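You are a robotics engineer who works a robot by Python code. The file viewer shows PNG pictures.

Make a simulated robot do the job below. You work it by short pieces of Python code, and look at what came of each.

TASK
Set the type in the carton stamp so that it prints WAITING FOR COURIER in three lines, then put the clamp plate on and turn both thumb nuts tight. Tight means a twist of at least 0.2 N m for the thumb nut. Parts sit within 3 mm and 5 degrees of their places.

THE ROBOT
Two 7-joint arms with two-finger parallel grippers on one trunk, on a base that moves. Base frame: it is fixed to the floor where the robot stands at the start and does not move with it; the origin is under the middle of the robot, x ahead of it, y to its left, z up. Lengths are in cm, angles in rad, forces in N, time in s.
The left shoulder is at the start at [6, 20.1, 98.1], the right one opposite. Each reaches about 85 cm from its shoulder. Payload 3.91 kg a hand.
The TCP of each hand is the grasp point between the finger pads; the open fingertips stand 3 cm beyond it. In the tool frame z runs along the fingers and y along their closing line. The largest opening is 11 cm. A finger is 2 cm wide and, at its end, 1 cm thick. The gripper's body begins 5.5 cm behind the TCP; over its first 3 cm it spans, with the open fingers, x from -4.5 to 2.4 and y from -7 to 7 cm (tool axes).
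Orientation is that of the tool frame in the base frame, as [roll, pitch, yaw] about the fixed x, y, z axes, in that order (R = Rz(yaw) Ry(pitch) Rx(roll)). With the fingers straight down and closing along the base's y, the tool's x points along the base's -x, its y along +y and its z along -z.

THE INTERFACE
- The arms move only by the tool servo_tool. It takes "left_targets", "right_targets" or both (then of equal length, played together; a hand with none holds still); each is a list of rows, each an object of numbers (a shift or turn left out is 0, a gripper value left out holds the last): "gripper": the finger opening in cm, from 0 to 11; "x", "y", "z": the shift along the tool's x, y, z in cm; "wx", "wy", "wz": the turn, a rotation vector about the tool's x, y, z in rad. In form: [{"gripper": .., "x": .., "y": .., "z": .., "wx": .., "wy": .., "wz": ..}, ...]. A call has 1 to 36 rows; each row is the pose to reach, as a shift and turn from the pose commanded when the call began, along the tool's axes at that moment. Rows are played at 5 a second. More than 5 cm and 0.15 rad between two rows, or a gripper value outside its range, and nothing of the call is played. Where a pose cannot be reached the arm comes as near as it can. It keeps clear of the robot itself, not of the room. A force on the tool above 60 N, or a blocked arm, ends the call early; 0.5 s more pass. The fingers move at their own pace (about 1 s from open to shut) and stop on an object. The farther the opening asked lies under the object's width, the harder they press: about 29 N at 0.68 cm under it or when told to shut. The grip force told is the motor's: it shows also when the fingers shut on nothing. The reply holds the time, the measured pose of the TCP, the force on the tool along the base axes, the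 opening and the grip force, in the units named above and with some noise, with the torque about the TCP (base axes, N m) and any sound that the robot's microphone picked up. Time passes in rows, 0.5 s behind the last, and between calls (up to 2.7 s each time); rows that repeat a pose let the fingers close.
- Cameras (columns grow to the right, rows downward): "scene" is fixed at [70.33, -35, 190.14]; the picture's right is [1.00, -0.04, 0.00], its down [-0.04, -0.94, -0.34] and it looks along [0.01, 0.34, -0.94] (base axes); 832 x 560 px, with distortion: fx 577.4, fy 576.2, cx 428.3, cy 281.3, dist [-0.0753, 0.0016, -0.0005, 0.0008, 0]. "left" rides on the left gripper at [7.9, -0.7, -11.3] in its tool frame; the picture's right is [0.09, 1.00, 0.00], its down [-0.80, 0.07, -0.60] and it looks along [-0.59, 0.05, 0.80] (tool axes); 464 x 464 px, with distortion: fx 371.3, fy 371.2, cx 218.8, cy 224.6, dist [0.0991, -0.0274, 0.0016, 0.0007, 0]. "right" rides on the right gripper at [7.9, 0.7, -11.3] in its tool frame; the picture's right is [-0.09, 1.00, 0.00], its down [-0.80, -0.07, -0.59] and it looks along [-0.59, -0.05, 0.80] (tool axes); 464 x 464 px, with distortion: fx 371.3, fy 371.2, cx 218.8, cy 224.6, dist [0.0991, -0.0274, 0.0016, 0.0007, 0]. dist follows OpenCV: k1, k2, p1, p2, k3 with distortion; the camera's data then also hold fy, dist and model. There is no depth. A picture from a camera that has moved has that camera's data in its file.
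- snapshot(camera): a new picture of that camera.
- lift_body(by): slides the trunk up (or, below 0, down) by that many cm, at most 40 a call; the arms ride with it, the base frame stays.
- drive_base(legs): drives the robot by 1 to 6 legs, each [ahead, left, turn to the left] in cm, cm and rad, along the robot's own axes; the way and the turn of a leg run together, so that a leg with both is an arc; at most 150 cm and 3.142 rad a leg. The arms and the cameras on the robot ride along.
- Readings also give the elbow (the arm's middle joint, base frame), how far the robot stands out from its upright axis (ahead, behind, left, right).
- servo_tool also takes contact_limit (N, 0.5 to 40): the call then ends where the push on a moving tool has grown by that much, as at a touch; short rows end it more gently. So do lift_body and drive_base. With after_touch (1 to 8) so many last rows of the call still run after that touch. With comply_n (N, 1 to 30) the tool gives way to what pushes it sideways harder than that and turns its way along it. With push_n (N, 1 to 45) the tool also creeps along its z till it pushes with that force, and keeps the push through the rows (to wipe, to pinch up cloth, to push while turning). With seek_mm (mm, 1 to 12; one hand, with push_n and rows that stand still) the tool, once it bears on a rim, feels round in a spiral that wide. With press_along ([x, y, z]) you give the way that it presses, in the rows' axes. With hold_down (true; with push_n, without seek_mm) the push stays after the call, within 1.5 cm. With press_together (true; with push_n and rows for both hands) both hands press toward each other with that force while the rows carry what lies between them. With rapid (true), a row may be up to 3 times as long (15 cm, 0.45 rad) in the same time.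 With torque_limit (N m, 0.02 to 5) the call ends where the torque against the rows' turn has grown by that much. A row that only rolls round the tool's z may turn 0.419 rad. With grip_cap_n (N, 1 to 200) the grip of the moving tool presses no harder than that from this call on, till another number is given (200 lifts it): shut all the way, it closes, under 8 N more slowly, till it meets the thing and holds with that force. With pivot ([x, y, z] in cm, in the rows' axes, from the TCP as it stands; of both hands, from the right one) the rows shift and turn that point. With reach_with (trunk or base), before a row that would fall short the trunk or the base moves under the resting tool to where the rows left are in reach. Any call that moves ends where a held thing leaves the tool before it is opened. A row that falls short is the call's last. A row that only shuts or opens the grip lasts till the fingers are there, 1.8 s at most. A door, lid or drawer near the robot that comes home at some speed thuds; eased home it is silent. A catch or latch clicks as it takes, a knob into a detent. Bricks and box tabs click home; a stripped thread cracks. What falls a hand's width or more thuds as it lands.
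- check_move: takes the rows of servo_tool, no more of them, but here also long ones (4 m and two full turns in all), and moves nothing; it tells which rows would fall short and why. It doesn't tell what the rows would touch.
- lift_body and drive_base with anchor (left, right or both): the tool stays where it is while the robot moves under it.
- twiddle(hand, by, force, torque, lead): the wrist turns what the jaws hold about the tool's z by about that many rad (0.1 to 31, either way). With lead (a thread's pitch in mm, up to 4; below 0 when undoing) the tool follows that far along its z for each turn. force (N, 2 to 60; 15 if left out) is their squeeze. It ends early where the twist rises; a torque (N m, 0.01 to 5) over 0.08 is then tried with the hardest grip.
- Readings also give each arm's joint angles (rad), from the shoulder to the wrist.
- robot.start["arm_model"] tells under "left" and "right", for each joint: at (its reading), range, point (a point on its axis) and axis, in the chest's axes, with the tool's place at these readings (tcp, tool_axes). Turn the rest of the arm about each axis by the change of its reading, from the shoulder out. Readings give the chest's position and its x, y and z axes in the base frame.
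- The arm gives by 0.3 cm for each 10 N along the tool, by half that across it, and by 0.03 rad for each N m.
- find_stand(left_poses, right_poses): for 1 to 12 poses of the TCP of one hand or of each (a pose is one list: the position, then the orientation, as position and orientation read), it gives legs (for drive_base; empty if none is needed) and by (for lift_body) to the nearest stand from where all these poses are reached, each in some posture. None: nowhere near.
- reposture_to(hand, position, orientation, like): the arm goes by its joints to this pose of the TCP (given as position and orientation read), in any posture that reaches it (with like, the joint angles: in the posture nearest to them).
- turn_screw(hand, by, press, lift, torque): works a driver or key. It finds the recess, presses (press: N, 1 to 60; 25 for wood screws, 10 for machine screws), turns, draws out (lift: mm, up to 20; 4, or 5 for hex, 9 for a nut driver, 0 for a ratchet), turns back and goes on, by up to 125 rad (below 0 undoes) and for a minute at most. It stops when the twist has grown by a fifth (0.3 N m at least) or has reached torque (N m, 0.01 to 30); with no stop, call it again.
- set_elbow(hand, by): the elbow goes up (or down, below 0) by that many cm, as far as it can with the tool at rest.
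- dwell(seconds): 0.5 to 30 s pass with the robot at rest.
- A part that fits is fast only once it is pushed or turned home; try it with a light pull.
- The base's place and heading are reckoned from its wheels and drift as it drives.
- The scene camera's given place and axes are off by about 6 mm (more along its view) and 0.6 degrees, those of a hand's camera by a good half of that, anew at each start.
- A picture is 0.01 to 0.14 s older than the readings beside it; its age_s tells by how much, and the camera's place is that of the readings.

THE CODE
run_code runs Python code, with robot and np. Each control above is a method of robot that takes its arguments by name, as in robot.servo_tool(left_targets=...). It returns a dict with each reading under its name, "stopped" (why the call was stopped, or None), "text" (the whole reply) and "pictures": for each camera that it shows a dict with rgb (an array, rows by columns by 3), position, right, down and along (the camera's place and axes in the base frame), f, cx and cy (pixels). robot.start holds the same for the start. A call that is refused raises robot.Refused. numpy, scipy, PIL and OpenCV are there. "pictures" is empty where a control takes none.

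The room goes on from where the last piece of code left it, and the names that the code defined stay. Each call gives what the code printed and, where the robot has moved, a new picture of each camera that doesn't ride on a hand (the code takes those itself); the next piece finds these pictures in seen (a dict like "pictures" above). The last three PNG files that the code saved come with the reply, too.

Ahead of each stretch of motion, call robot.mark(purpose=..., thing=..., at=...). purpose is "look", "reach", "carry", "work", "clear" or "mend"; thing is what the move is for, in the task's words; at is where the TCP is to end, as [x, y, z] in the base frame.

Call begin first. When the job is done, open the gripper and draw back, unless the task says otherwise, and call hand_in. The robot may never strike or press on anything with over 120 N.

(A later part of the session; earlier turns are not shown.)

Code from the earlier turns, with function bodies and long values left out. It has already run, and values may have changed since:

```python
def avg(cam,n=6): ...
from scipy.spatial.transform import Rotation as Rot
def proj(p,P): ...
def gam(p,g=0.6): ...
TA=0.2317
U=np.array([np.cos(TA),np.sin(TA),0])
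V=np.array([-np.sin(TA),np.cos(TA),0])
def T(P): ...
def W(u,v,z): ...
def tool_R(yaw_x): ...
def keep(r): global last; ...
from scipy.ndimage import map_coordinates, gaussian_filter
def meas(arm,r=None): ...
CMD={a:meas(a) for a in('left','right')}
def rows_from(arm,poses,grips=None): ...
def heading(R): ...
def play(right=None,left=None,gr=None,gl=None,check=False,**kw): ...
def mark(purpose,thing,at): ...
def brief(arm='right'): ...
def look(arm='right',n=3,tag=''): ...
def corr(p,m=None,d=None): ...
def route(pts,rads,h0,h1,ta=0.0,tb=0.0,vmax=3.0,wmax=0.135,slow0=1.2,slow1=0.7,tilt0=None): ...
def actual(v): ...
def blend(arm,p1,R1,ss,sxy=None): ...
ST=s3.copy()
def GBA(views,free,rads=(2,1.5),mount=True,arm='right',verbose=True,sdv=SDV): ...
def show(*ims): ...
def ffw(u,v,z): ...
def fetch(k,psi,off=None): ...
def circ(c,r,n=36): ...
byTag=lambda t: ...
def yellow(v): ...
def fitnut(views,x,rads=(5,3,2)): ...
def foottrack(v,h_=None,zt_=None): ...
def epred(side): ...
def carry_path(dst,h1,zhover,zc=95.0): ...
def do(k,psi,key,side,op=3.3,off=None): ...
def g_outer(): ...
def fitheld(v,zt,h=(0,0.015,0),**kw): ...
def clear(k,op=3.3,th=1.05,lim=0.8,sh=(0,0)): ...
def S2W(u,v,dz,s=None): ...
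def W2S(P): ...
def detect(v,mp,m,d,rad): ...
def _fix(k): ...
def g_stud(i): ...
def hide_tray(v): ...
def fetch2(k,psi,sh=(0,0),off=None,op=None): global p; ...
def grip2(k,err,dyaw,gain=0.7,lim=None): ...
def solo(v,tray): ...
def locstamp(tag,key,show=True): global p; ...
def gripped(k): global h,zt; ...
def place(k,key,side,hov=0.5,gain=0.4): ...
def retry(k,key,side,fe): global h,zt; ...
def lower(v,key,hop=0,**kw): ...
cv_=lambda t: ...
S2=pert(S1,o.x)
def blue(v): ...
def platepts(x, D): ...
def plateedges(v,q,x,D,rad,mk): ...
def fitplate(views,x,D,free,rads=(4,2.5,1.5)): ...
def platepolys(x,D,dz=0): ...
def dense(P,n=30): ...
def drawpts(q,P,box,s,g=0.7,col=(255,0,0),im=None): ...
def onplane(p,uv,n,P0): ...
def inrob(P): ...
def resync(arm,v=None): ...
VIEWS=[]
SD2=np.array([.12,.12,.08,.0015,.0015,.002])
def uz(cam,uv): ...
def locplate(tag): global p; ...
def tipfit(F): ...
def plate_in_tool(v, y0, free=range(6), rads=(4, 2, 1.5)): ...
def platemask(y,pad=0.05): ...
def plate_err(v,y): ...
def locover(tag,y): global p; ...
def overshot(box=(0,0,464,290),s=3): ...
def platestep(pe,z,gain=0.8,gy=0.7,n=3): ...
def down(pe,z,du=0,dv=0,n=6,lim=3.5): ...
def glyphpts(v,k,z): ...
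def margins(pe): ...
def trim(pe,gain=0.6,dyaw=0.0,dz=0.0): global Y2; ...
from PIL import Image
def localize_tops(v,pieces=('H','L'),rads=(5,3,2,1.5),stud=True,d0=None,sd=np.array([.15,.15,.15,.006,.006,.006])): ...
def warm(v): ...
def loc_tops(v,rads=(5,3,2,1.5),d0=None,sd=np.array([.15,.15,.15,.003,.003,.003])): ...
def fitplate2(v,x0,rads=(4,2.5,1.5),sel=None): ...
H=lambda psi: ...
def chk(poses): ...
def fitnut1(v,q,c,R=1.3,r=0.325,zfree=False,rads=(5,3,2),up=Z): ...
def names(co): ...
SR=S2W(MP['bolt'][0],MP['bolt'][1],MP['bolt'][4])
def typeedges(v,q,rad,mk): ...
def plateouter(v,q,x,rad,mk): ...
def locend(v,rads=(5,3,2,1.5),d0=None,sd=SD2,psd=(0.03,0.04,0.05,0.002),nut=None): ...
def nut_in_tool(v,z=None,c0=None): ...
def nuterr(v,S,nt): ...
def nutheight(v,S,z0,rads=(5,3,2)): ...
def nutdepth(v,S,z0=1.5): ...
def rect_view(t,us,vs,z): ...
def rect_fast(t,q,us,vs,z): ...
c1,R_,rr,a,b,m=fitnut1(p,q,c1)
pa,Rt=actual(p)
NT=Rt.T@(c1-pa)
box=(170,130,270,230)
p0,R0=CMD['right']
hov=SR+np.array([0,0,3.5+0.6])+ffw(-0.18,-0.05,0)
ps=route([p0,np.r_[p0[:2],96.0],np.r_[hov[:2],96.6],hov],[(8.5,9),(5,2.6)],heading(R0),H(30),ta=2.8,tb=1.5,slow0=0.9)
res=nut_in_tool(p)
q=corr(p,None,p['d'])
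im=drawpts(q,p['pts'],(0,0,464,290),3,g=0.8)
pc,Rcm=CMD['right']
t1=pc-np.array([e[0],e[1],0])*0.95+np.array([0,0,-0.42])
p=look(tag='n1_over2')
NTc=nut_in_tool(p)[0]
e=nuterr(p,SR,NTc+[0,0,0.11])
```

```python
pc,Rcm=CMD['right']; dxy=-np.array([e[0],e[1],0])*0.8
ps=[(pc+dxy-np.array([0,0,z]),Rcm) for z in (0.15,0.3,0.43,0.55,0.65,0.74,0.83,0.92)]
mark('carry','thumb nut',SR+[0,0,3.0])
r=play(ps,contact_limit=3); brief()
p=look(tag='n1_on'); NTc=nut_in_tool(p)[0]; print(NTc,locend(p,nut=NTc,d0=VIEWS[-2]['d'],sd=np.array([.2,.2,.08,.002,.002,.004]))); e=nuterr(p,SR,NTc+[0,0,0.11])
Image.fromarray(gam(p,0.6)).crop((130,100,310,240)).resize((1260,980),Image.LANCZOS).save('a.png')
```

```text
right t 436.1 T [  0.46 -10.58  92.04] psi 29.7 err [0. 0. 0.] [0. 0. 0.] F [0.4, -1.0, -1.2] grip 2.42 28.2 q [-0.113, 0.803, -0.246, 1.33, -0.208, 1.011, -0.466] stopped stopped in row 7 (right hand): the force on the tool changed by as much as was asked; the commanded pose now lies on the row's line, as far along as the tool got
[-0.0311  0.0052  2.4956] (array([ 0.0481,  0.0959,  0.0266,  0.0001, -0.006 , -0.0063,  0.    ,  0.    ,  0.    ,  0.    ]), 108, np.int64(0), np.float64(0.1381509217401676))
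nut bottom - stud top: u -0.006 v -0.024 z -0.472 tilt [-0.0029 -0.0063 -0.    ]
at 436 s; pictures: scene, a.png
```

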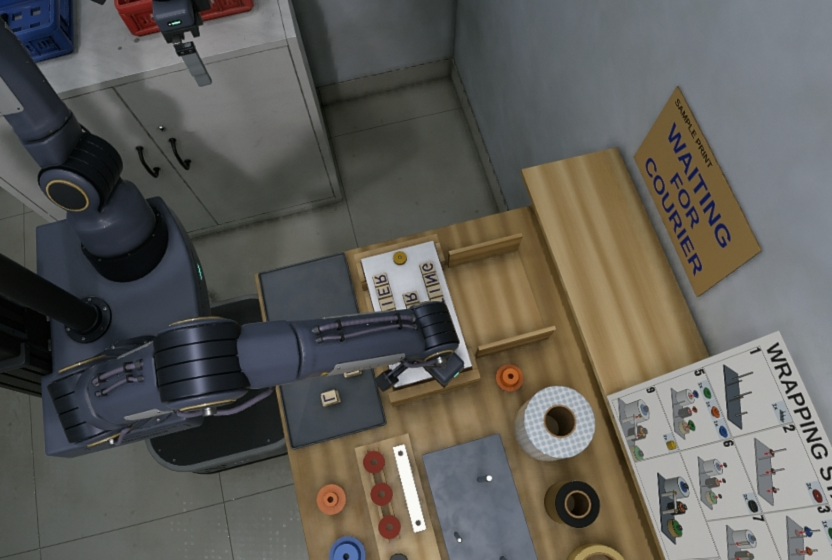

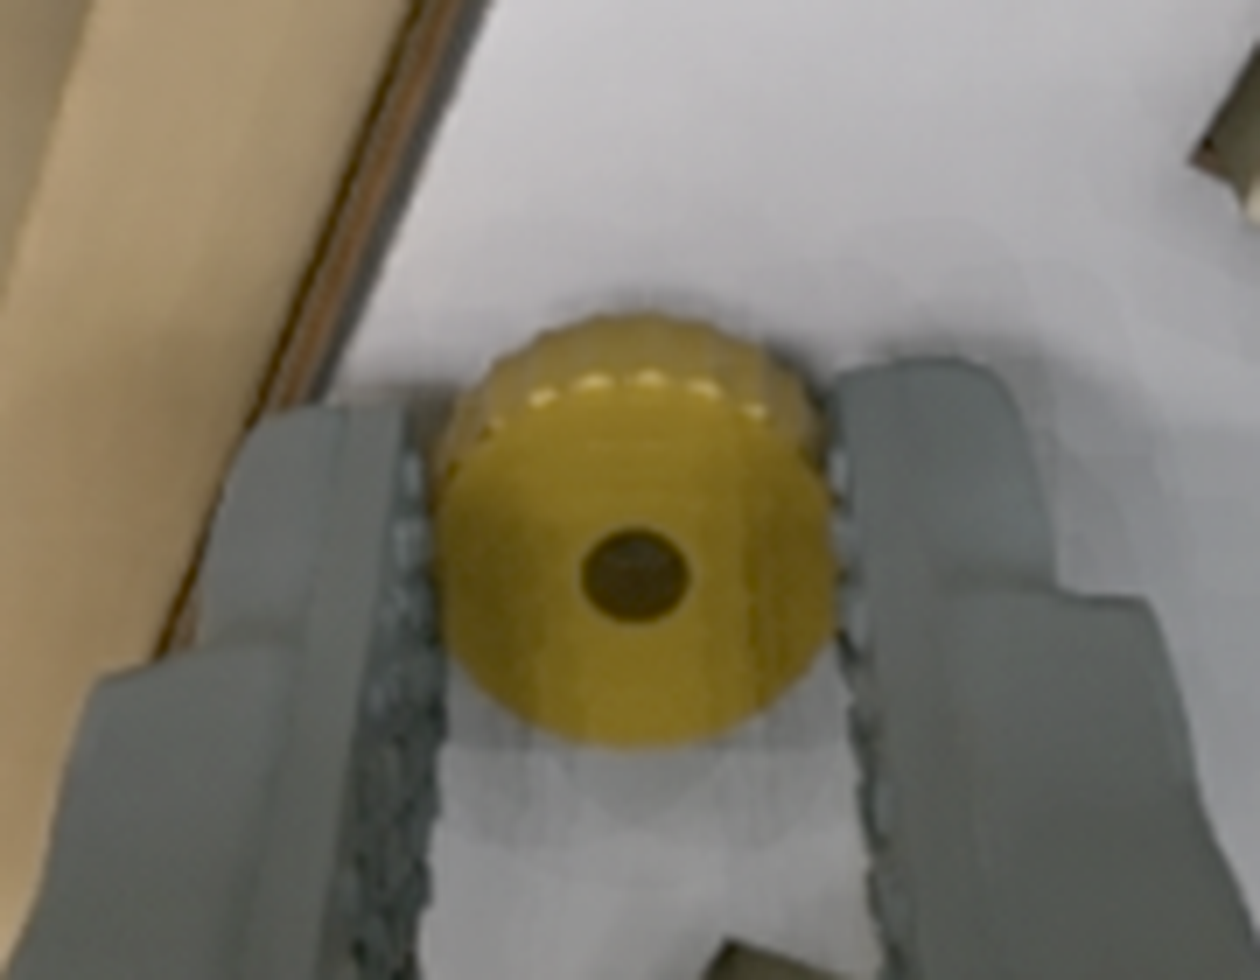

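```python
mark('work','thumb nut',SR+[0,0,2.9])
def sweep(total,vmax=0.4):
    n=int(np.ceil((abs(total)-0.9)/vmax)); st=np.array([0.15,0.3]+[(abs(total)-0.9)/n]*n+[0.3,0.15]); return np.sign(total)*np.cumsum(st)
r=keep(robot.servo_tool(right_targets=[{'wz':float(a)} for a in sweep(2.7)],push_n=3,torque_limit=0.15)); CMD['right']=meas('right'); brief(); print(r['right_torque'],r['right_elbow'],r["right joints allow a turn about the tool's z of"])
SDE=np.array([.2,.2,.08,.003,.003,.004])
p=look(tag='n1_turn1'); NTc=nut_in_tool(p)[0]; print(NTc,locend(p,nut=NTc,sd=SDE)); e=nuterr(p,SR,NTc+[0,0,0.11]); nutheight(p,SR,ST[2]+1.85)
Image.fromarray(gam(p,0.8)).crop((0,0,464,300)).resize((1392,900),Image.LANCZOS).save('a.png')
```

```text
right t 438.3 T [  0.56 -10.37  92.  ] psi -124.9 err [0. 0. 0.] [0. 0. 0.] F [3.2, 2.2, 2.4] grip 2.42 28.9 q [-0.429, 0.955, -0.846, 1.328, 0.367, 1.031, 1.868] stopped None
[0.09, 0.09, 0.02] [45.51, -12.69, 128.43] [1.396, -5.585]
[-0.0099  0.008   2.4956] (array([ 0.1535,  0.1361,  0.179 , -0.0027,  0.0014,  0.002 ,  0.0067, -0.0075,  0.0361,  0.0009]), 100, np.int64(32), np.float64(0.12503130313137467))
nut bottom - stud top: u 0.060 v 0.033 z -0.528 tilt [ 0.     -0.0036 -0.    ]
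nut top over face 1.843  R 1.267 r 0.314 [ 0.022 -0.   ] 20 36 0.08 | fingertips over face 1.411
at 438 s; pictures: scene, a.png
```

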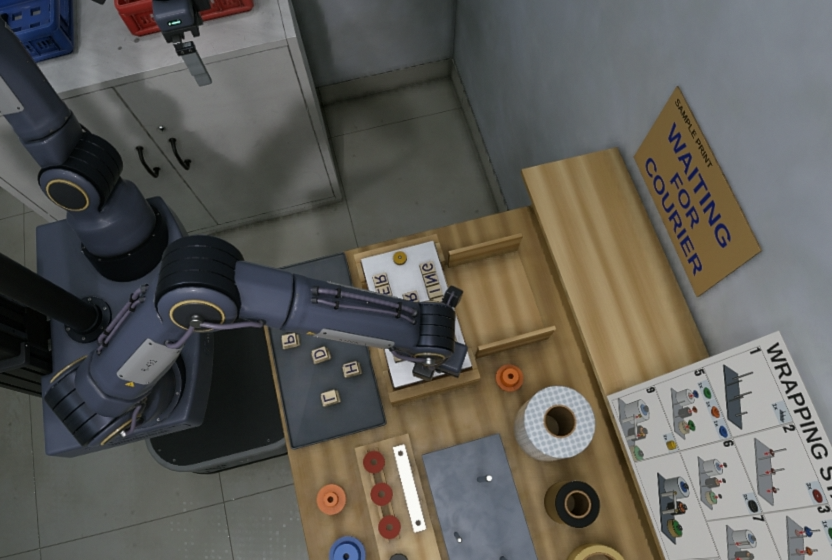

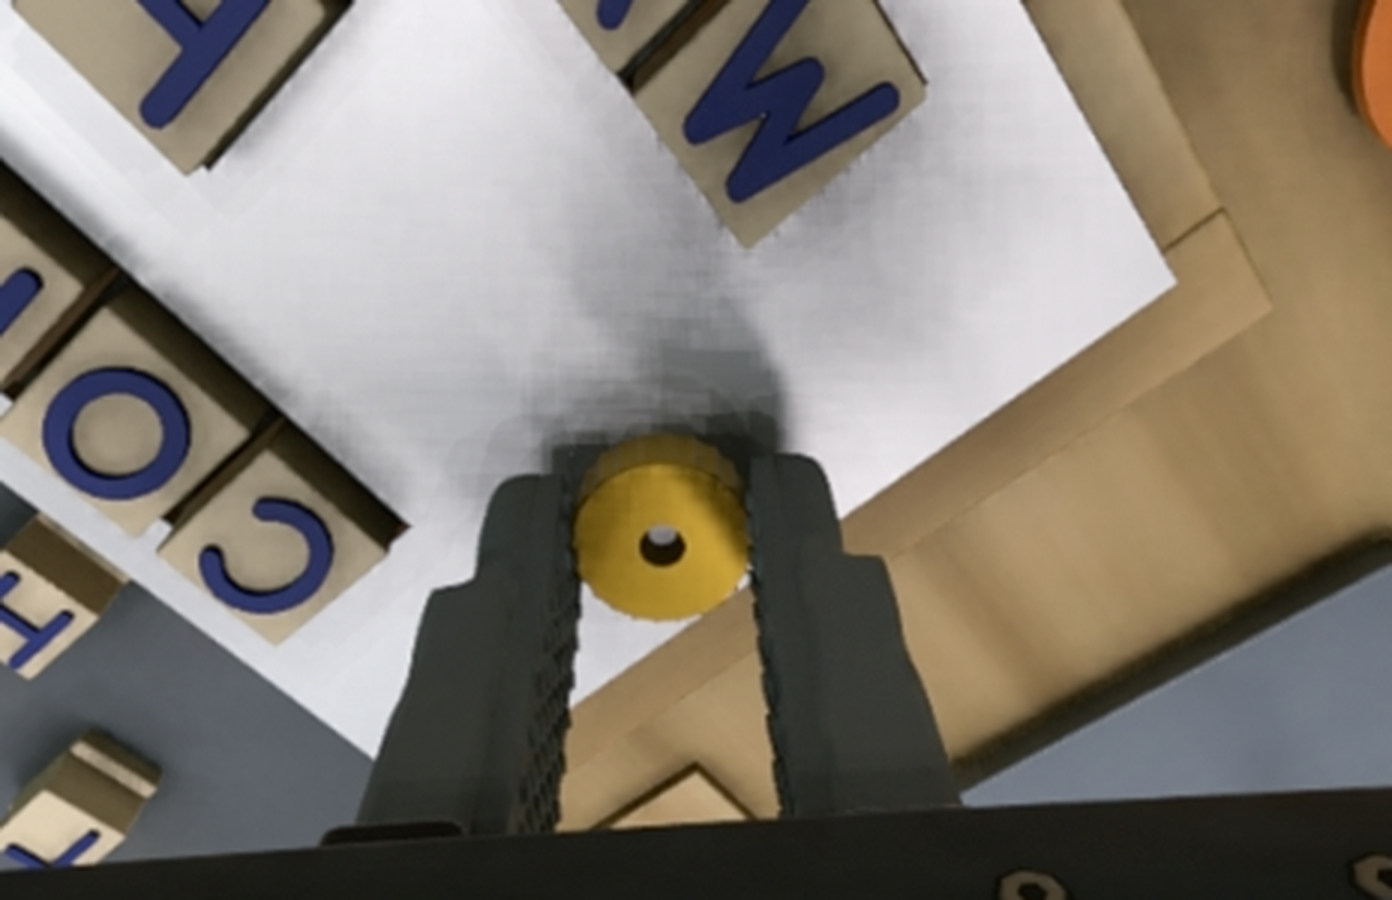

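```python
def stroke(back,fwd,dz,dxy=(0,0),grip=1.7,tl=0.2,vmax=0.4,tag='n1_s'):
    Rm=meas('right')[1]; s=Rm.T@np.r_[dxy[0],dxy[1],-dz]; sh={'x':float(s[0]),'y':float(s[1]),'z':float(s[2])}
    A=sweep(-back); A[0]=-0.14
    rows=[{'gripper':3.4}]+[dict(sh,wz=float(a)) for a in A]+[dict(sh,wz=float(A[-1]),gripper=grip)]
    r=keep(robot.servo_tool(right_targets=rows)); CMD['right']=meas('right'); print('regrip',r['stopped'],r['right_force'],r['right_torque'],r['right_grip_width'],r['right_finger_force'],r['right_joint angles'][6])
    if r['stopped']: return r
    r=keep(robot.servo_tool(right_targets=[{'wz':float(a)} for a in sweep(fwd,vmax)],torque_limit=tl)); CMD['right']=meas('right'); print('turn',r['stopped'],r['right_force'],r['right_torque'],r['right_grip_width'],r['right_finger_force'],r['right_joint angles'][6])
    return r
def check(z0):
    global p
    p=look(tag='n1_s'); print(locend(p,nut=NTc,sd=SDE,d0=VIEWS[-2]['d'])[1:]); z=nutheight(p,SR,ST[2]+z0)-ST[2]
    try: nutdepth(p,SR,z)
    except Exception as ex: print(ex)
    return z
mark('work','thumb nut',SR+[0,0,2.5])
r=stroke(4.3,4.3,0.25,(0.03,0.02)); z=check(1.78)
Image.fromarray(gam(p,0.8)).crop((130,100,310,240)).resize((1260,980),Image.LANCZOS).save('a.png')
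```

```text
regrip None [0.4, -0.4, -1.1] [-0.05, -0.01, 0.01] 2.34 19.1 -1.873
turn None [-1.1, -2.7, 0.6] [-0.03, -0.06, 0.04] 2.26 26.9 1.878
(86, np.int64(31), np.float64(0.12059027390818115))
nut top over face 1.771  R 1.265 r 0.317 [ 0.024 -0.   ] 16 36 0.1 | fingertips over face 0.887
n1_s nut top over face 1.746 (over stud tip 0.302) [ 0.019 -0.013] [0.318 0.184 1.262] 36 36 31 0.12
at 447 s; pictures: scene, a.png
```

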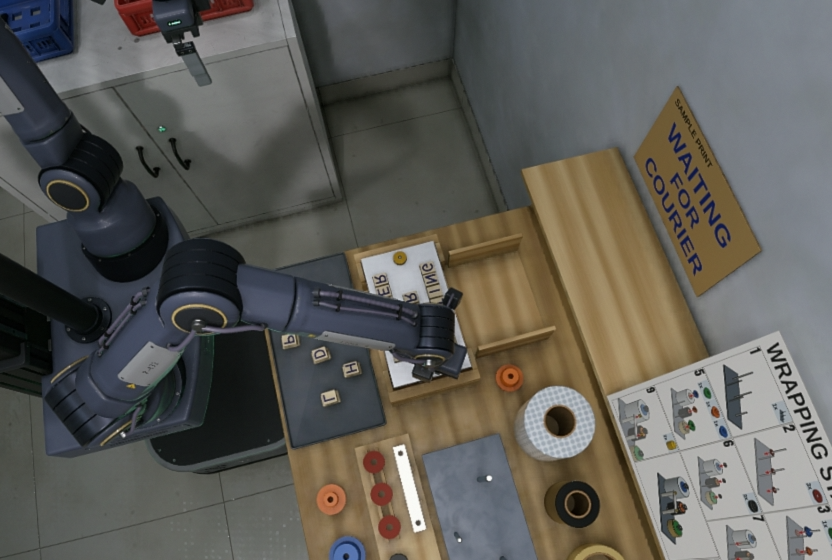

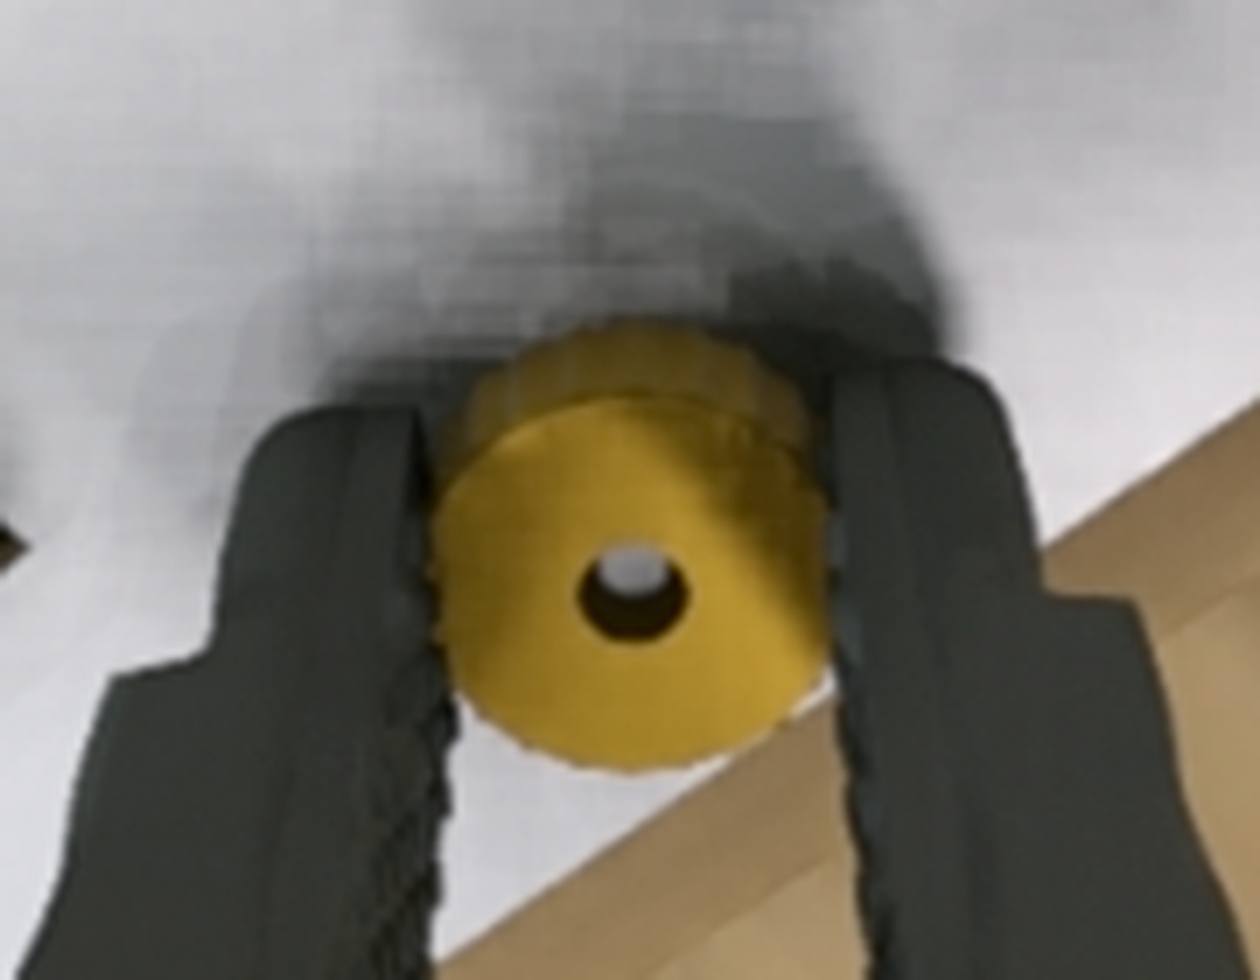

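```python
for k in range(3):
    r=stroke(4.3,4.3,0.02); z=check(z-0.07)
    if r['stopped'] or z<1.55: break
Image.fromarray(gam(p,0.8)).crop((130,100,310,240)).resize((1260,980),Image.LANCZOS).save('a.png')
```

```text
regrip None [-0.4, 0.2, 0.2] [-0.03, 0.02, 0.0] 2.44 21.7 -1.878
turn None [1.0, 1.6, 0.0] [0.02, -0.02, -0.02] 2.42 28.7 1.868
(88, np.int64(33), np.float64(0.13554249505681756))
nut top over face 1.711  R 1.263 r 0.317 [ 0.028 -0.   ] 20 36 0.12 | fingertips over face 0.961
n1_s nut top over face 1.698 (over stud tip 0.254) [ 0.026 -0.005] [0.318 0.194 1.267] 36 36 32 0.09
regrip None [-0.4, -1.3, 2.1] [0.09, -0.12, -0.01] 2.27 22.3 -1.876
turn None [-2.0, -1.3, -0.8] [-0.03, -0.08, -0.07] 2.27 22.7 1.866
(90, np.int64(32), np.float64(0.12962378947209086))
nut top over face 1.643  R 1.265 r 0.315 [ 0.027 -0.   ] 17 36 0.09 | fingertips over face 0.874
n1_s nut top over face 1.635 (over stud tip 0.191) [ 0.025 -0.004] [0.316 0.197 1.259] 36 36 32 0.1
regrip None [2.8, -0.9, -0.6] [0.02, -0.03, 0.01] 2.42 28.5 -1.874
turn None [0.3, 1.2, -6.7] [0.0, -0.04, 0.01] 2.42 28.9 1.883
(90, np.int64(33), np.float64(0.13168238574354046))
nut top over face 1.585  R 1.260 r 0.314 [ 0.03 -0.  ] 20 36 0.1 | fingertips over face 0.801
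n1_s nut top over face 1.580 (over stud tip 0.136) [ 0.029 -0.   ] [0.314 0.205 1.265] 36 36 34 0.05
at 470 s; pictures: scene, a.png
```

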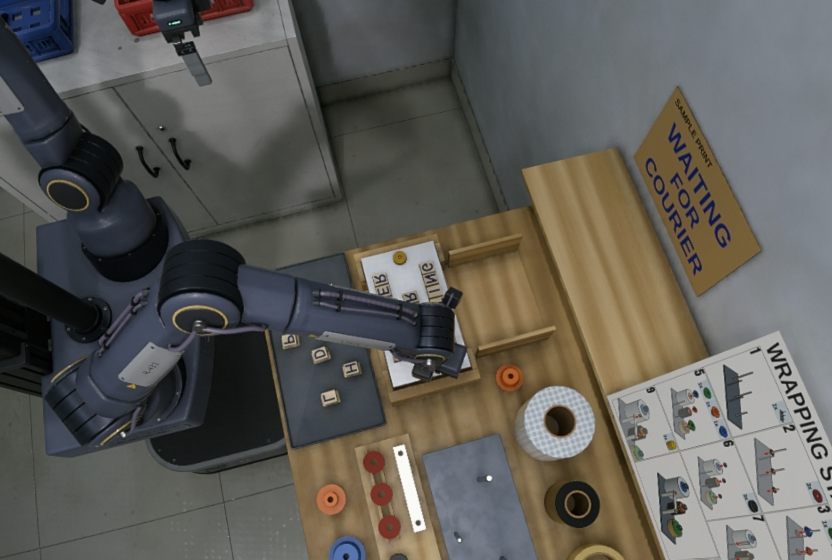

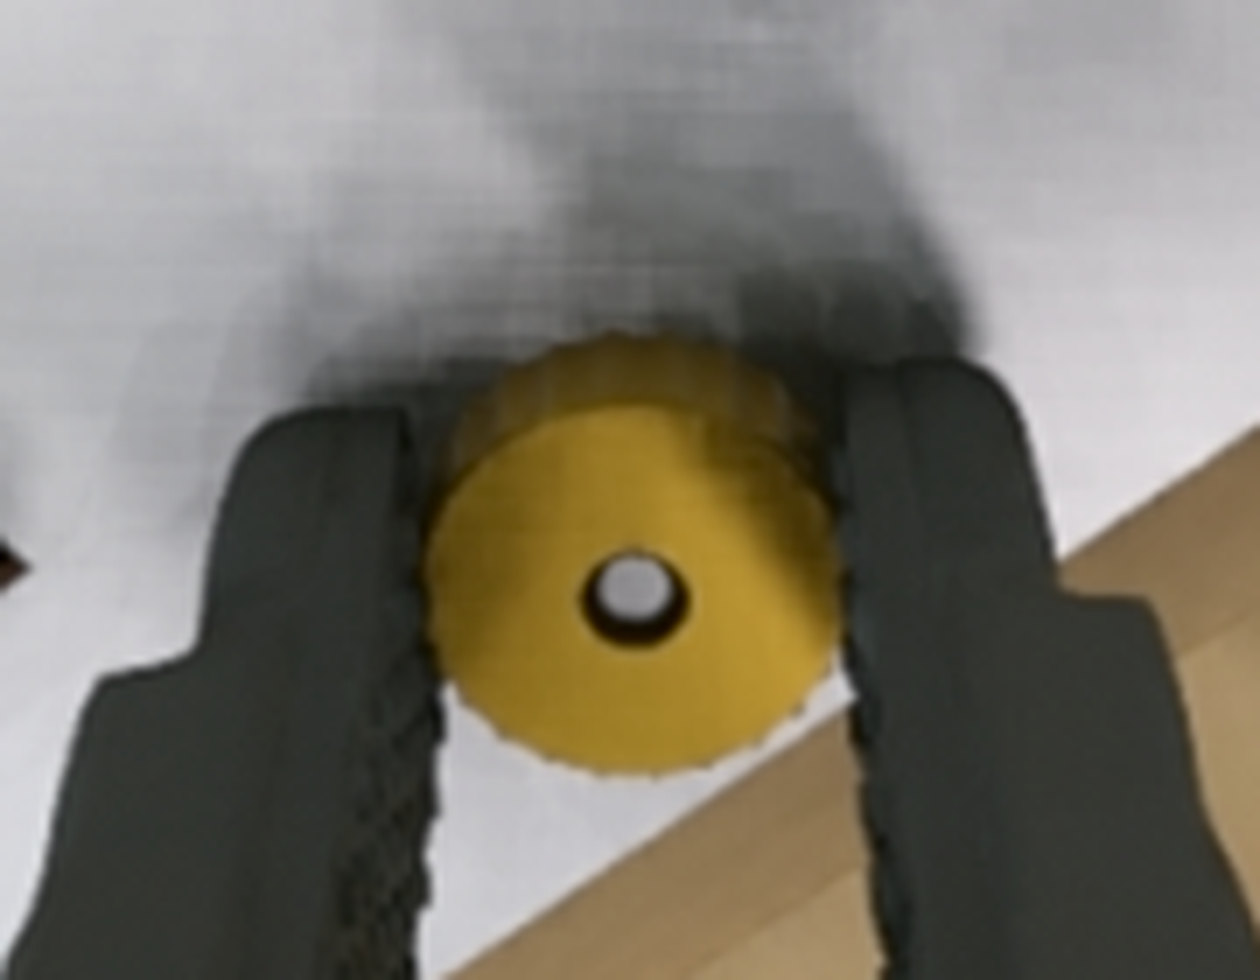

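```python
Rm=meas('right')[1]; s=Rm.T@np.r_[0,0,-0.06]; sh={'x':float(s[0]),'y':float(s[1]),'z':float(s[2])}
A=sweep(-4.6); A[0]=-0.14
r=keep(robot.servo_tool(right_targets=[{'gripper':3.4}]+[dict(sh,wz=float(a)) for a in A]+[dict(sh,wz=float(A[-1]),gripper=0.0)])); CMD['right']=meas('right'); brief()
h0=heading(meas('right')[1])
A=np.cumsum([0.15,0.3]+[0.4]*6+[0.3,0.2]+[0.13]*17)
print(A[-1],r["right joints allow a turn about the tool's z of"])
r=keep(robot.servo_tool(right_targets=[{'wz':float(a)} for a in A],torque_limit=0.25)); CMD['right']=meas('right'); brief(); print(r['right_torque'],'turned',(h0-heading(meas('right')[1]))%(2*np.pi))
z=check(1.52)
Image.fromarray(gam(p,0.8)).crop((130,100,310,240)).resize((1260,980),Image.LANCZOS).save('a.png')
```

```text
right t 474.8 T [  0.37 -10.41  91.48] psi 138.6 err [0. 0. 0.] [0. 0. 0.] F [0.7, 0.3, 0.5] grip 2.41 29.1 q [0.18, 0.81, 0.239, 1.332, -0.593, 1.089, -2.133] stopped None
5.559999999999998 [6.109, -1.047]
right t 481.0 T [  0.44 -10.49  91.3 ] psi -179.5 err [0. 0. 0.] [0. 0. 0.] F [-0.2, -1.1, -0.4] grip 2.25 29.3 q [-0.492, 1.037, -1.0, 1.33, 0.531, 1.065, 2.719] stopped stopped in row 27 (right hand): the torque grew by the amount asked; the commanded pose is now the measured one
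[-0.01, 0.0, -0.08] turned 5.552185307179586
(105, np.int64(7), np.float64(0.16646582840848168))
nut top over face 1.441  R 1.262 r 0.312 [-0.  0.] 18 36 0.05 | fingertips over face 0.873
n1_s nut top over face 1.510 (over stud tip 0.066) [0.039 0.01 ] [0.31  0.206 1.255] 36 36 26 0.07
at 481 s; pictures: scene, a.png
```

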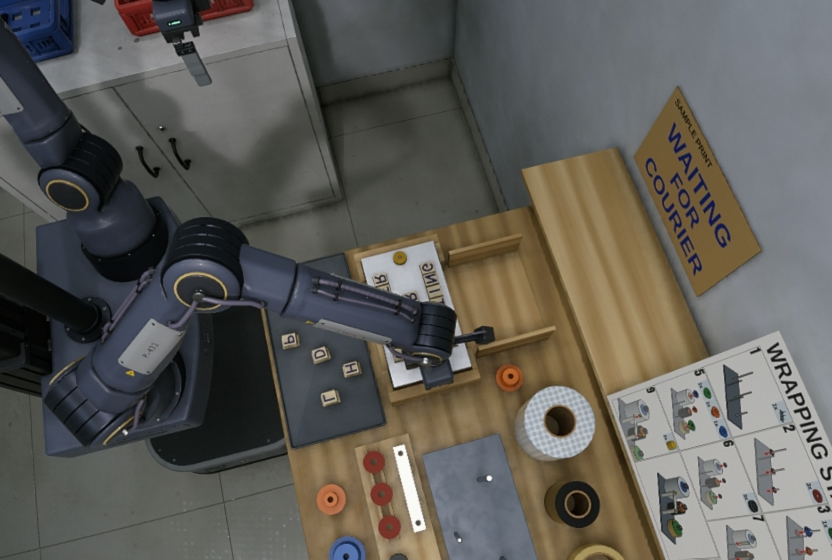

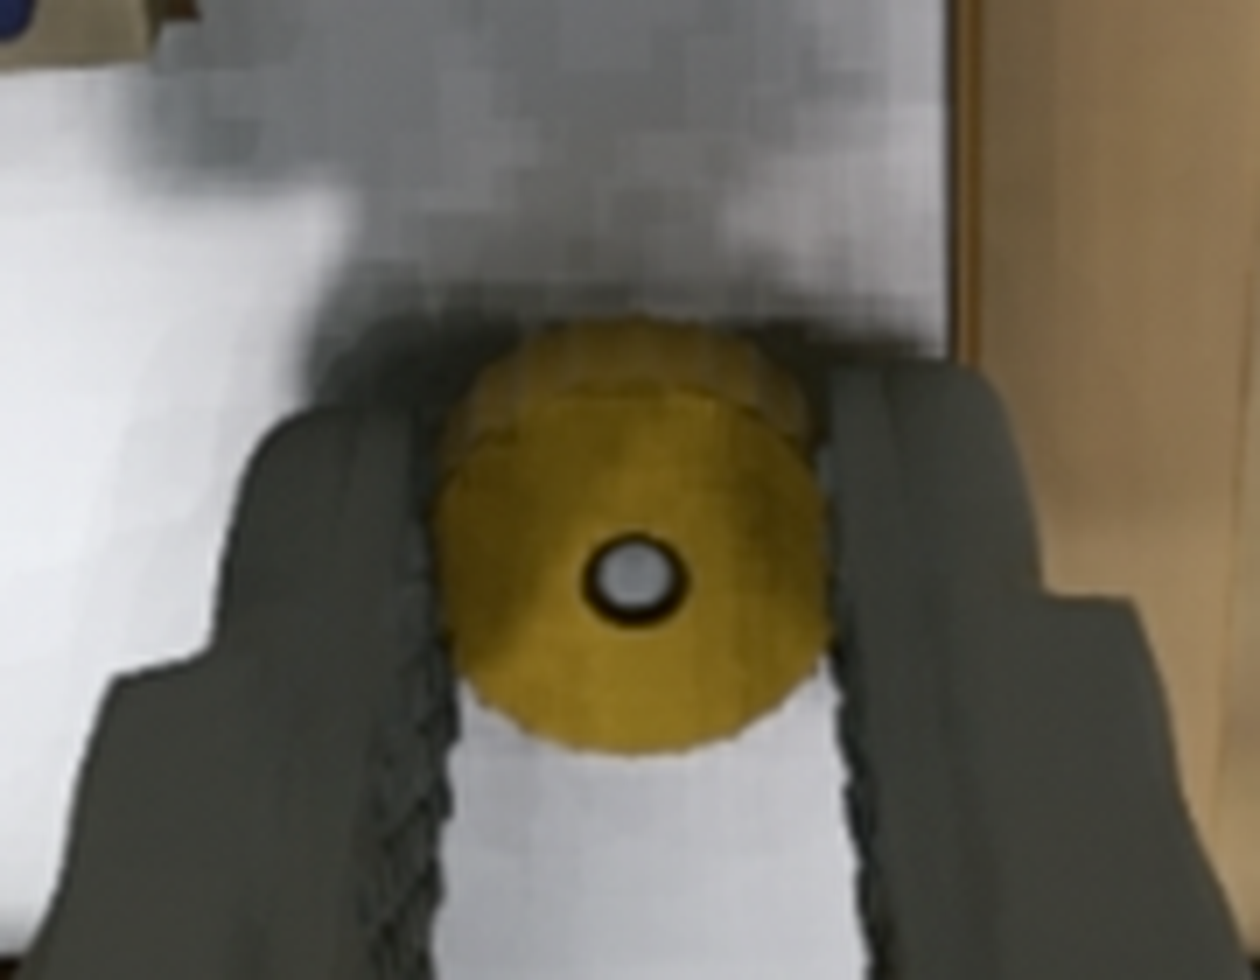

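```python
r=keep(robot.servo_tool(right_targets=[{'wz':a} for a in (0.04,0.08,0.11,0.11)])); CMD['right']=meas('right'); brief(); print(r['right_torque'],r["right joints allow a turn about the tool's z of"],r['text'][r['text'].find('chest axes'):])
p=look(tag='n1_t')
show(*[np.array(Image.fromarray(gam(t,0.7)).crop((170,130,270,230)).resize((700,700),Image.BICUBIC)) for t in VIEWS[-2:]])
```

```text
right t 482.4 T [  0.43 -10.5   91.3 ] psi 175.4 err [0. 0. 0.] [0. 0. 0.] F [1.0, 2.3, 0.7] grip 2.27 28.7 q [-0.496, 1.045, -1.018, 1.328, 0.552, 1.075, 2.798] stopped None
[0.06, 0.01, 0.28] [0.349, -6.283] chest axes: [[0.9727, 0.2322, -0.002], [-0.2322, 0.9727, -0.0005], [0.0018, 0.001, 1.0]]
at 482 s; pictures: scene, a.png
```

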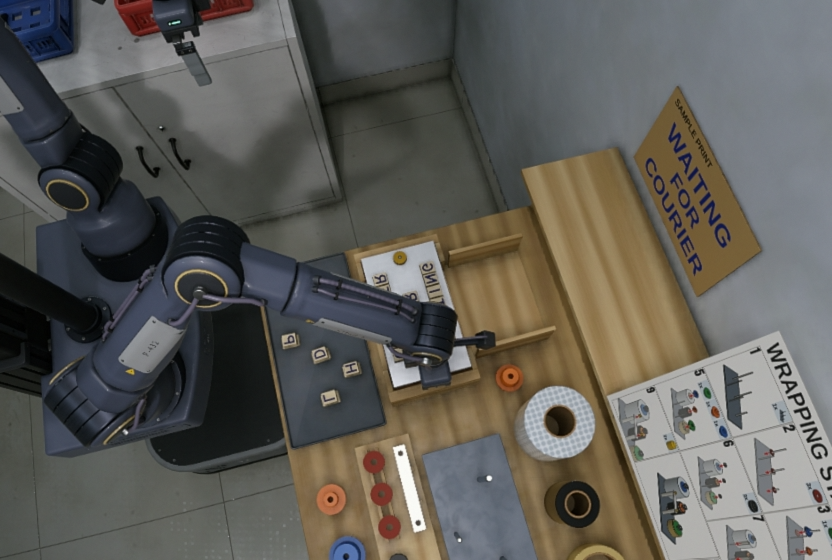

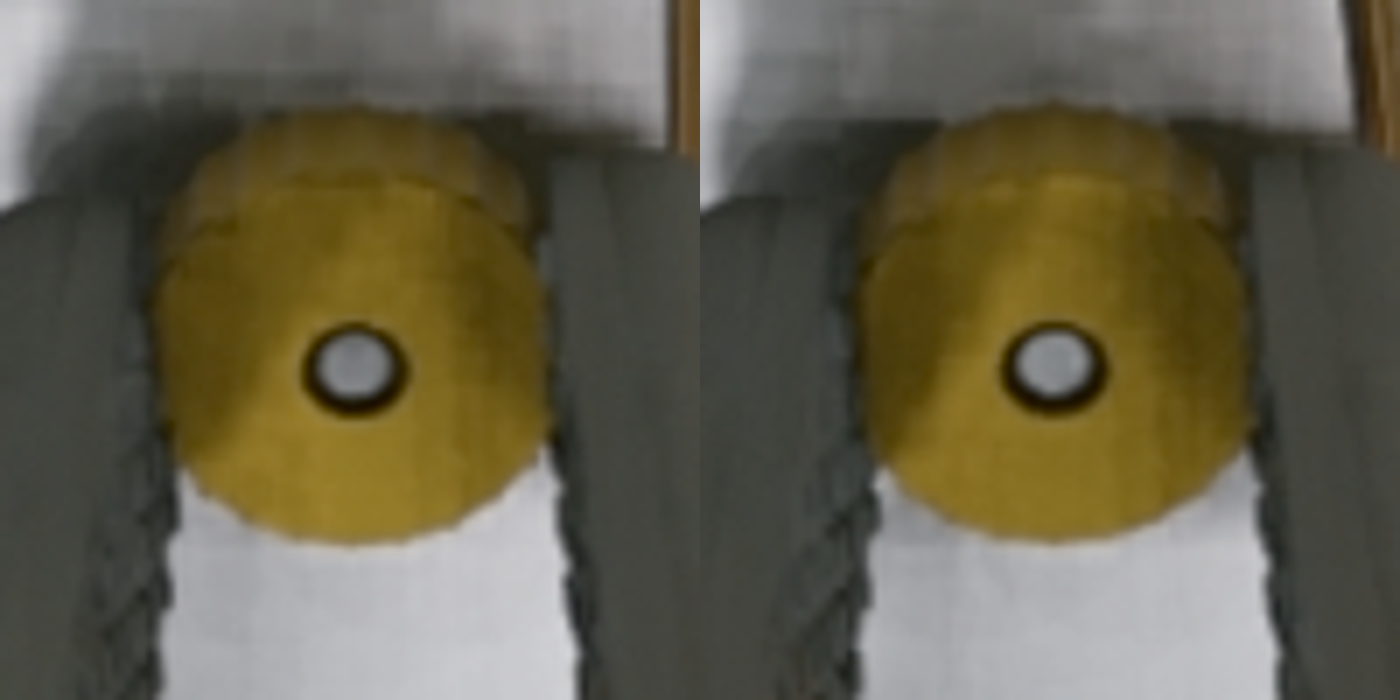

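```python
r=keep(robot.servo_tool(right_targets=[{'wz':a} for a in (0.05,0.10,0.15)])); CMD['right']=meas('right'); brief(); print(r['right_torque'],r["right joints allow a turn about the tool's z of"],r['text'][r['text'].find('chest axes'):])
p=look(tag='n1_t2')
show(*[np.array(Image.fromarray(gam(t,0.7)).crop((170,130,270,230)).resize((700,700),Image.BICUBIC)) for t in VIEWS[-2:]])
```

```text
right t 483.3 T [  0.52 -10.49  91.44] psi 167.1 err [0. 0. 0.] [0. 0. 0.] F [-0.7, 2.6, -0.2] grip 2.37 29.2 q [-0.504, 1.056, -1.044, 1.332, 0.585, 1.084, 2.92] stopped None
[0.08, 0.01, 0.36] [0.175, -6.283] chest axes: [[0.9727, 0.2321, -0.0018], [-0.2321, 0.9727, -0.0007], [0.0016, 0.0011, 1.0]]
at 483 s; pictures: scene, a.png
```

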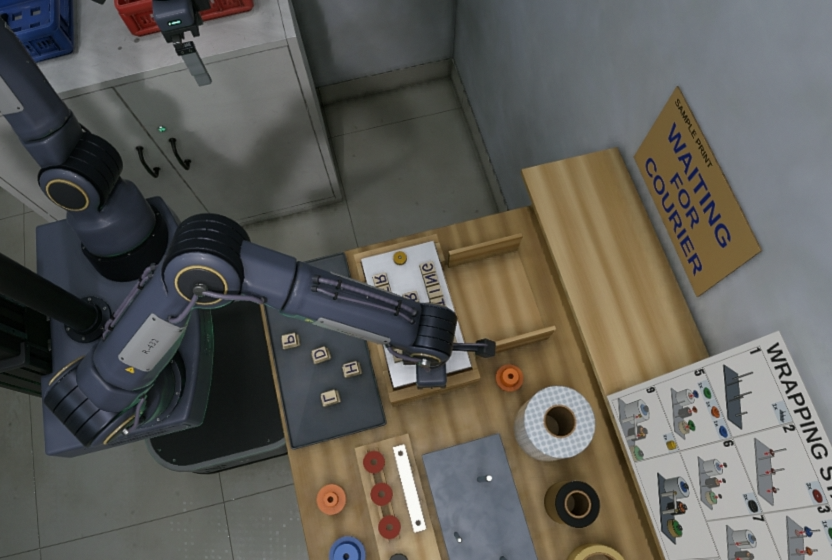

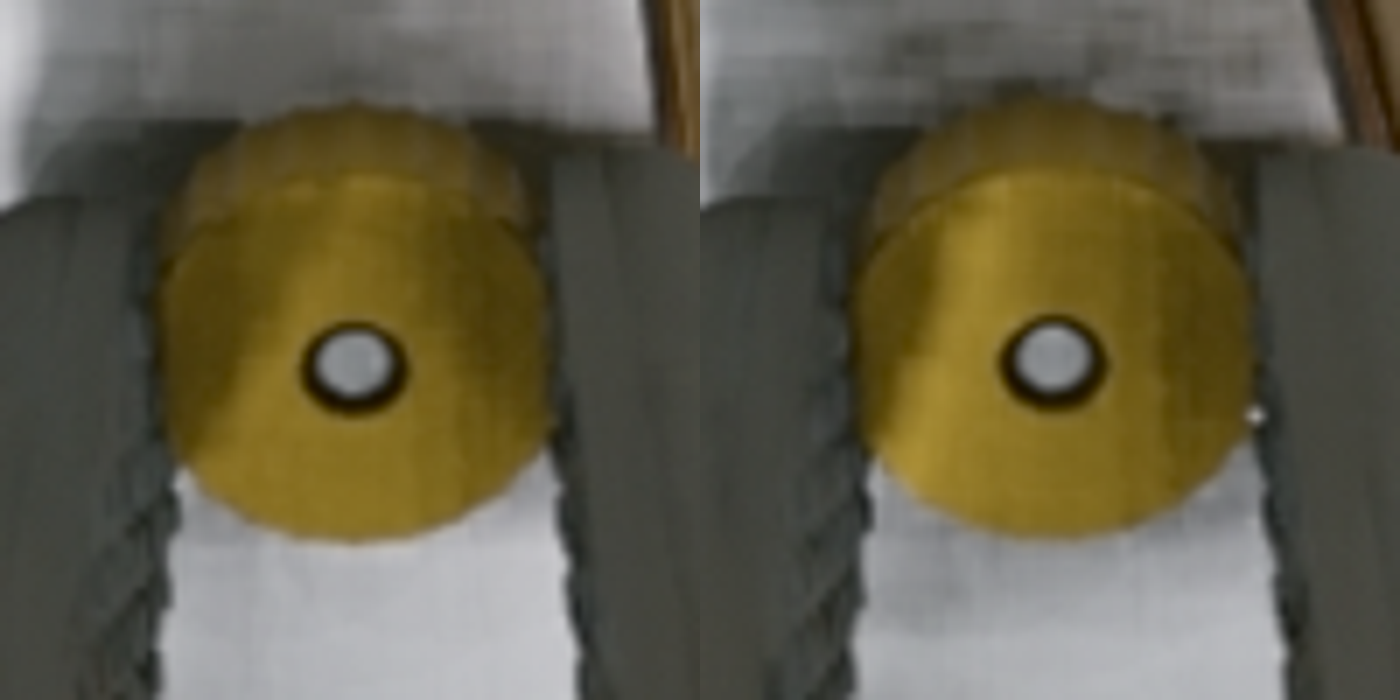

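```python
p0,R0=CMD['right']=meas('right')
end=W(-19,-15,106)
h0=heading(R0); print(np.degrees(h0-TA-np.pi))
h1=h0+np.radians(75)
ps=[(p0,R0)]+route([p0,p0+[0,0,12],end],[(7,10)],h0,h1,ta=4.0,tb=0,slow0=0.8)
gr=[3.9]+list(np.interp(np.arange(len(ps)-1),[3,len(ps)-4],[3.9,10]))
rows=rows_from('right',ps,gr); rows[0]={'gripper':3.9}
print(len(rows),rows[1],rows[2]); print(robot.check_move(right_targets=rows)['text'])
mark('clear','thumb nut',end)
r=keep(robot.servo_tool(right_targets=rows)); CMD['right']=meas('right'); brief(); print(r['text'][r['text'].find('chest axes'):])
s=avg('scene',8)
# top view of the stamp, far side up, and its mirror image (what it prints)
uu,vv=np.meshgrid(np.arange(10,-10,-0.04),np.arange(16,-16,-0.04),indexing='ij')
P=W(0.47,0.33,ST[2]+1.5)+uu.reshape(-1,1)*U+vv.reshape(-1,1)*V; a=proj(S2,P)
g=np.stack([map_coordinates(s['rgb'][...,k].astype(float),[a[:,1],a[:,0]],order=3) for k in range(3)],1).clip(0,255).reshape(*uu.shape,3).astype(np.uint8)
show(g,g[:,::-1])
```

```text
167.12563834341037
16 {'x': 0.0, 'y': -0.001681850006401625, 'z': -1.0560040144010177, 'wx': -0.0015926535897931144, 'wy': 4.570193546118241e-19, 'wz': 5.728618027450027e-16, 'gripper': 3.9} {'x': 0.0, 'y': -0.004235833001634762, 'z': -2.6596049808442057, 'wx': -0.0015926535897931144, 'wy': 4.570193546118241e-19, 'wz': 5.728618027450027e-16, 'gripper': 3.9}
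every row is in reach
right t 487.6 T [-19.1  -14.73 105.82] psi -118.9 err [0. 0. 0.] [0. 0. 0.] F [-0.9, -0.6, -0.3] grip 10.05 0.0 q [-1.066, 0.173, -1.211, 1.89, -0.208, 1.15, 2.023] stopped None
chest axes: [[0.9727, 0.2321, -0.001], [-0.2321, 0.9727, -0.0001], [0.001, 0.0003, 1.0]]
at 488 s; pictures: scene, a.png
```

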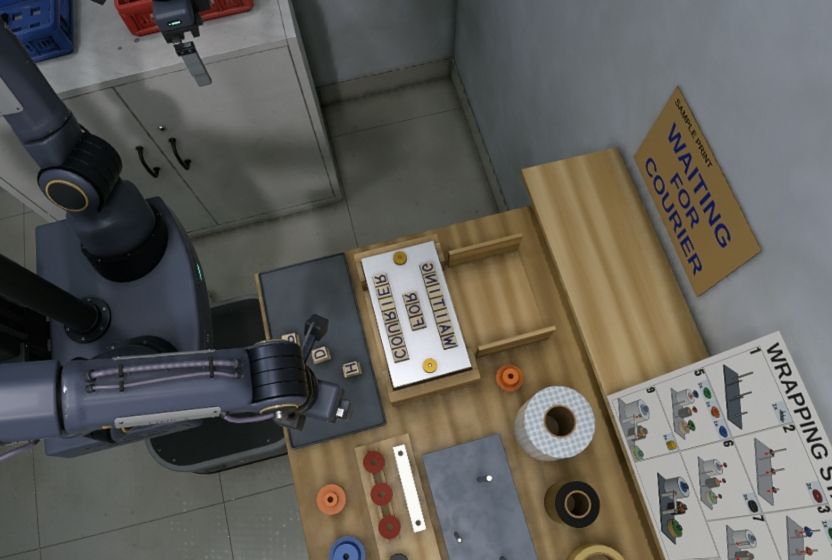

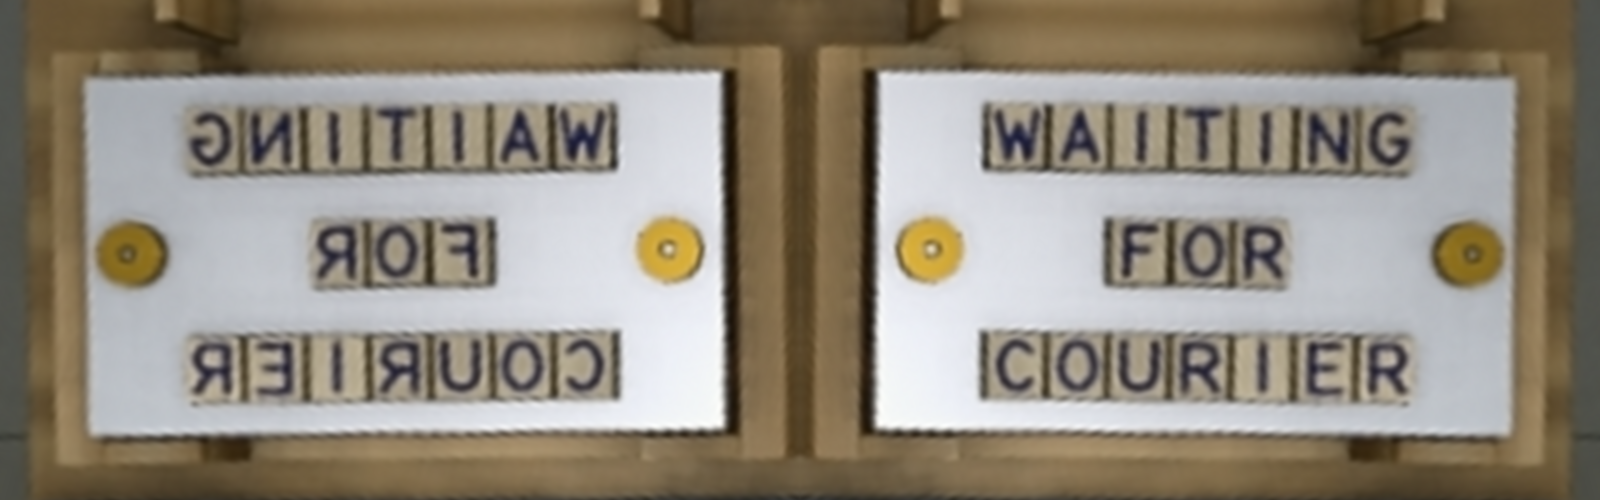

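```python
a0=np.asarray(robot.start['pictures']['scene']['rgb']).astype(np.uint8)
box=(240,200,680,560)
show(*[np.array(Image.fromarray(x).crop(box).resize((792,648),Image.LANCZOS)) for x in (a0,s['rgb'])])
Image.fromarray(gam(avg('right',3),0.8)).resize((800,800),Image.LANCZOS).save('b.png')
```

```text
at 488 s; pictures: a.png, b.png
```

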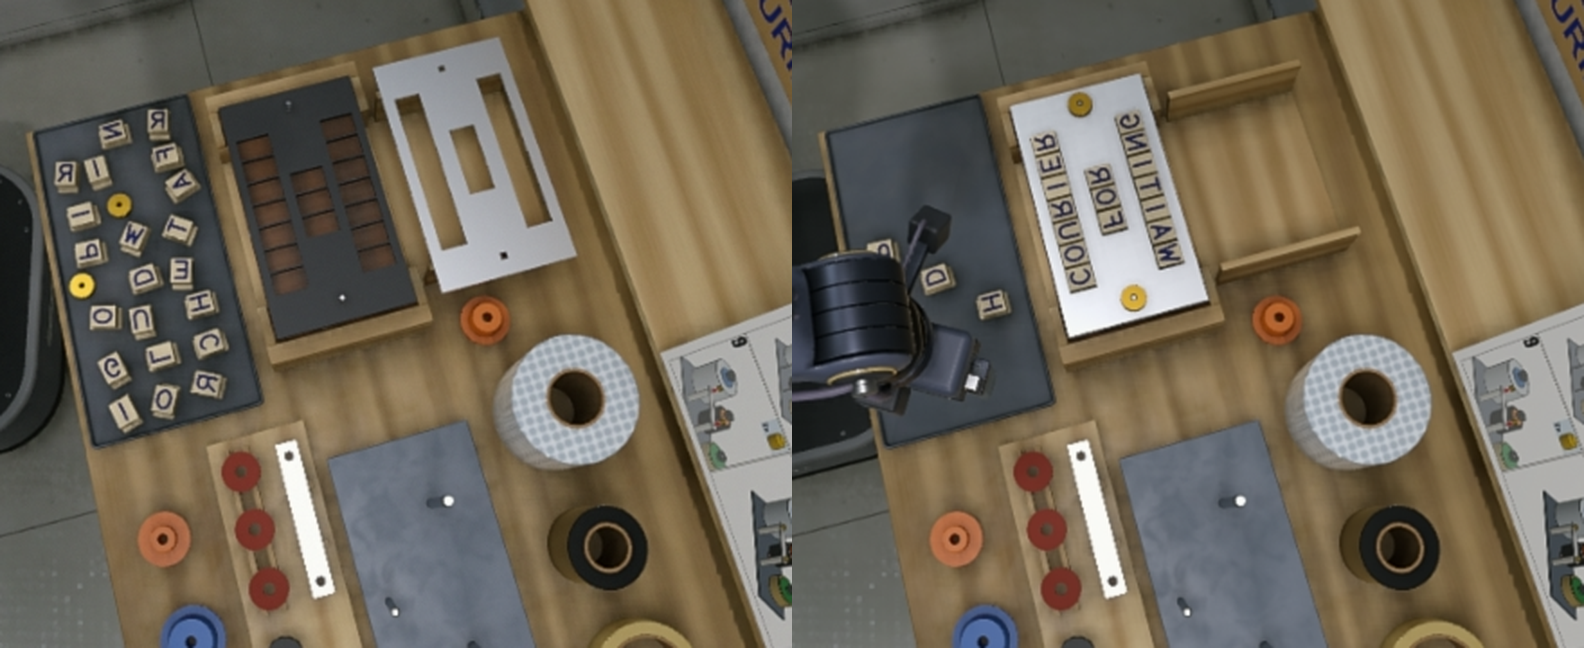

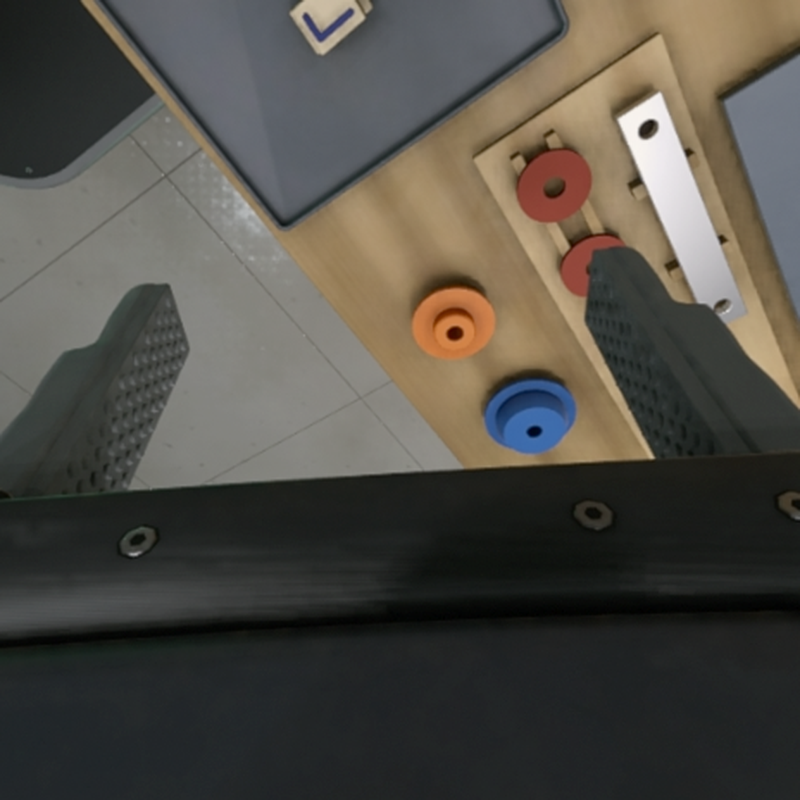

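Request:
hand_in()

```text
Handed in.
```

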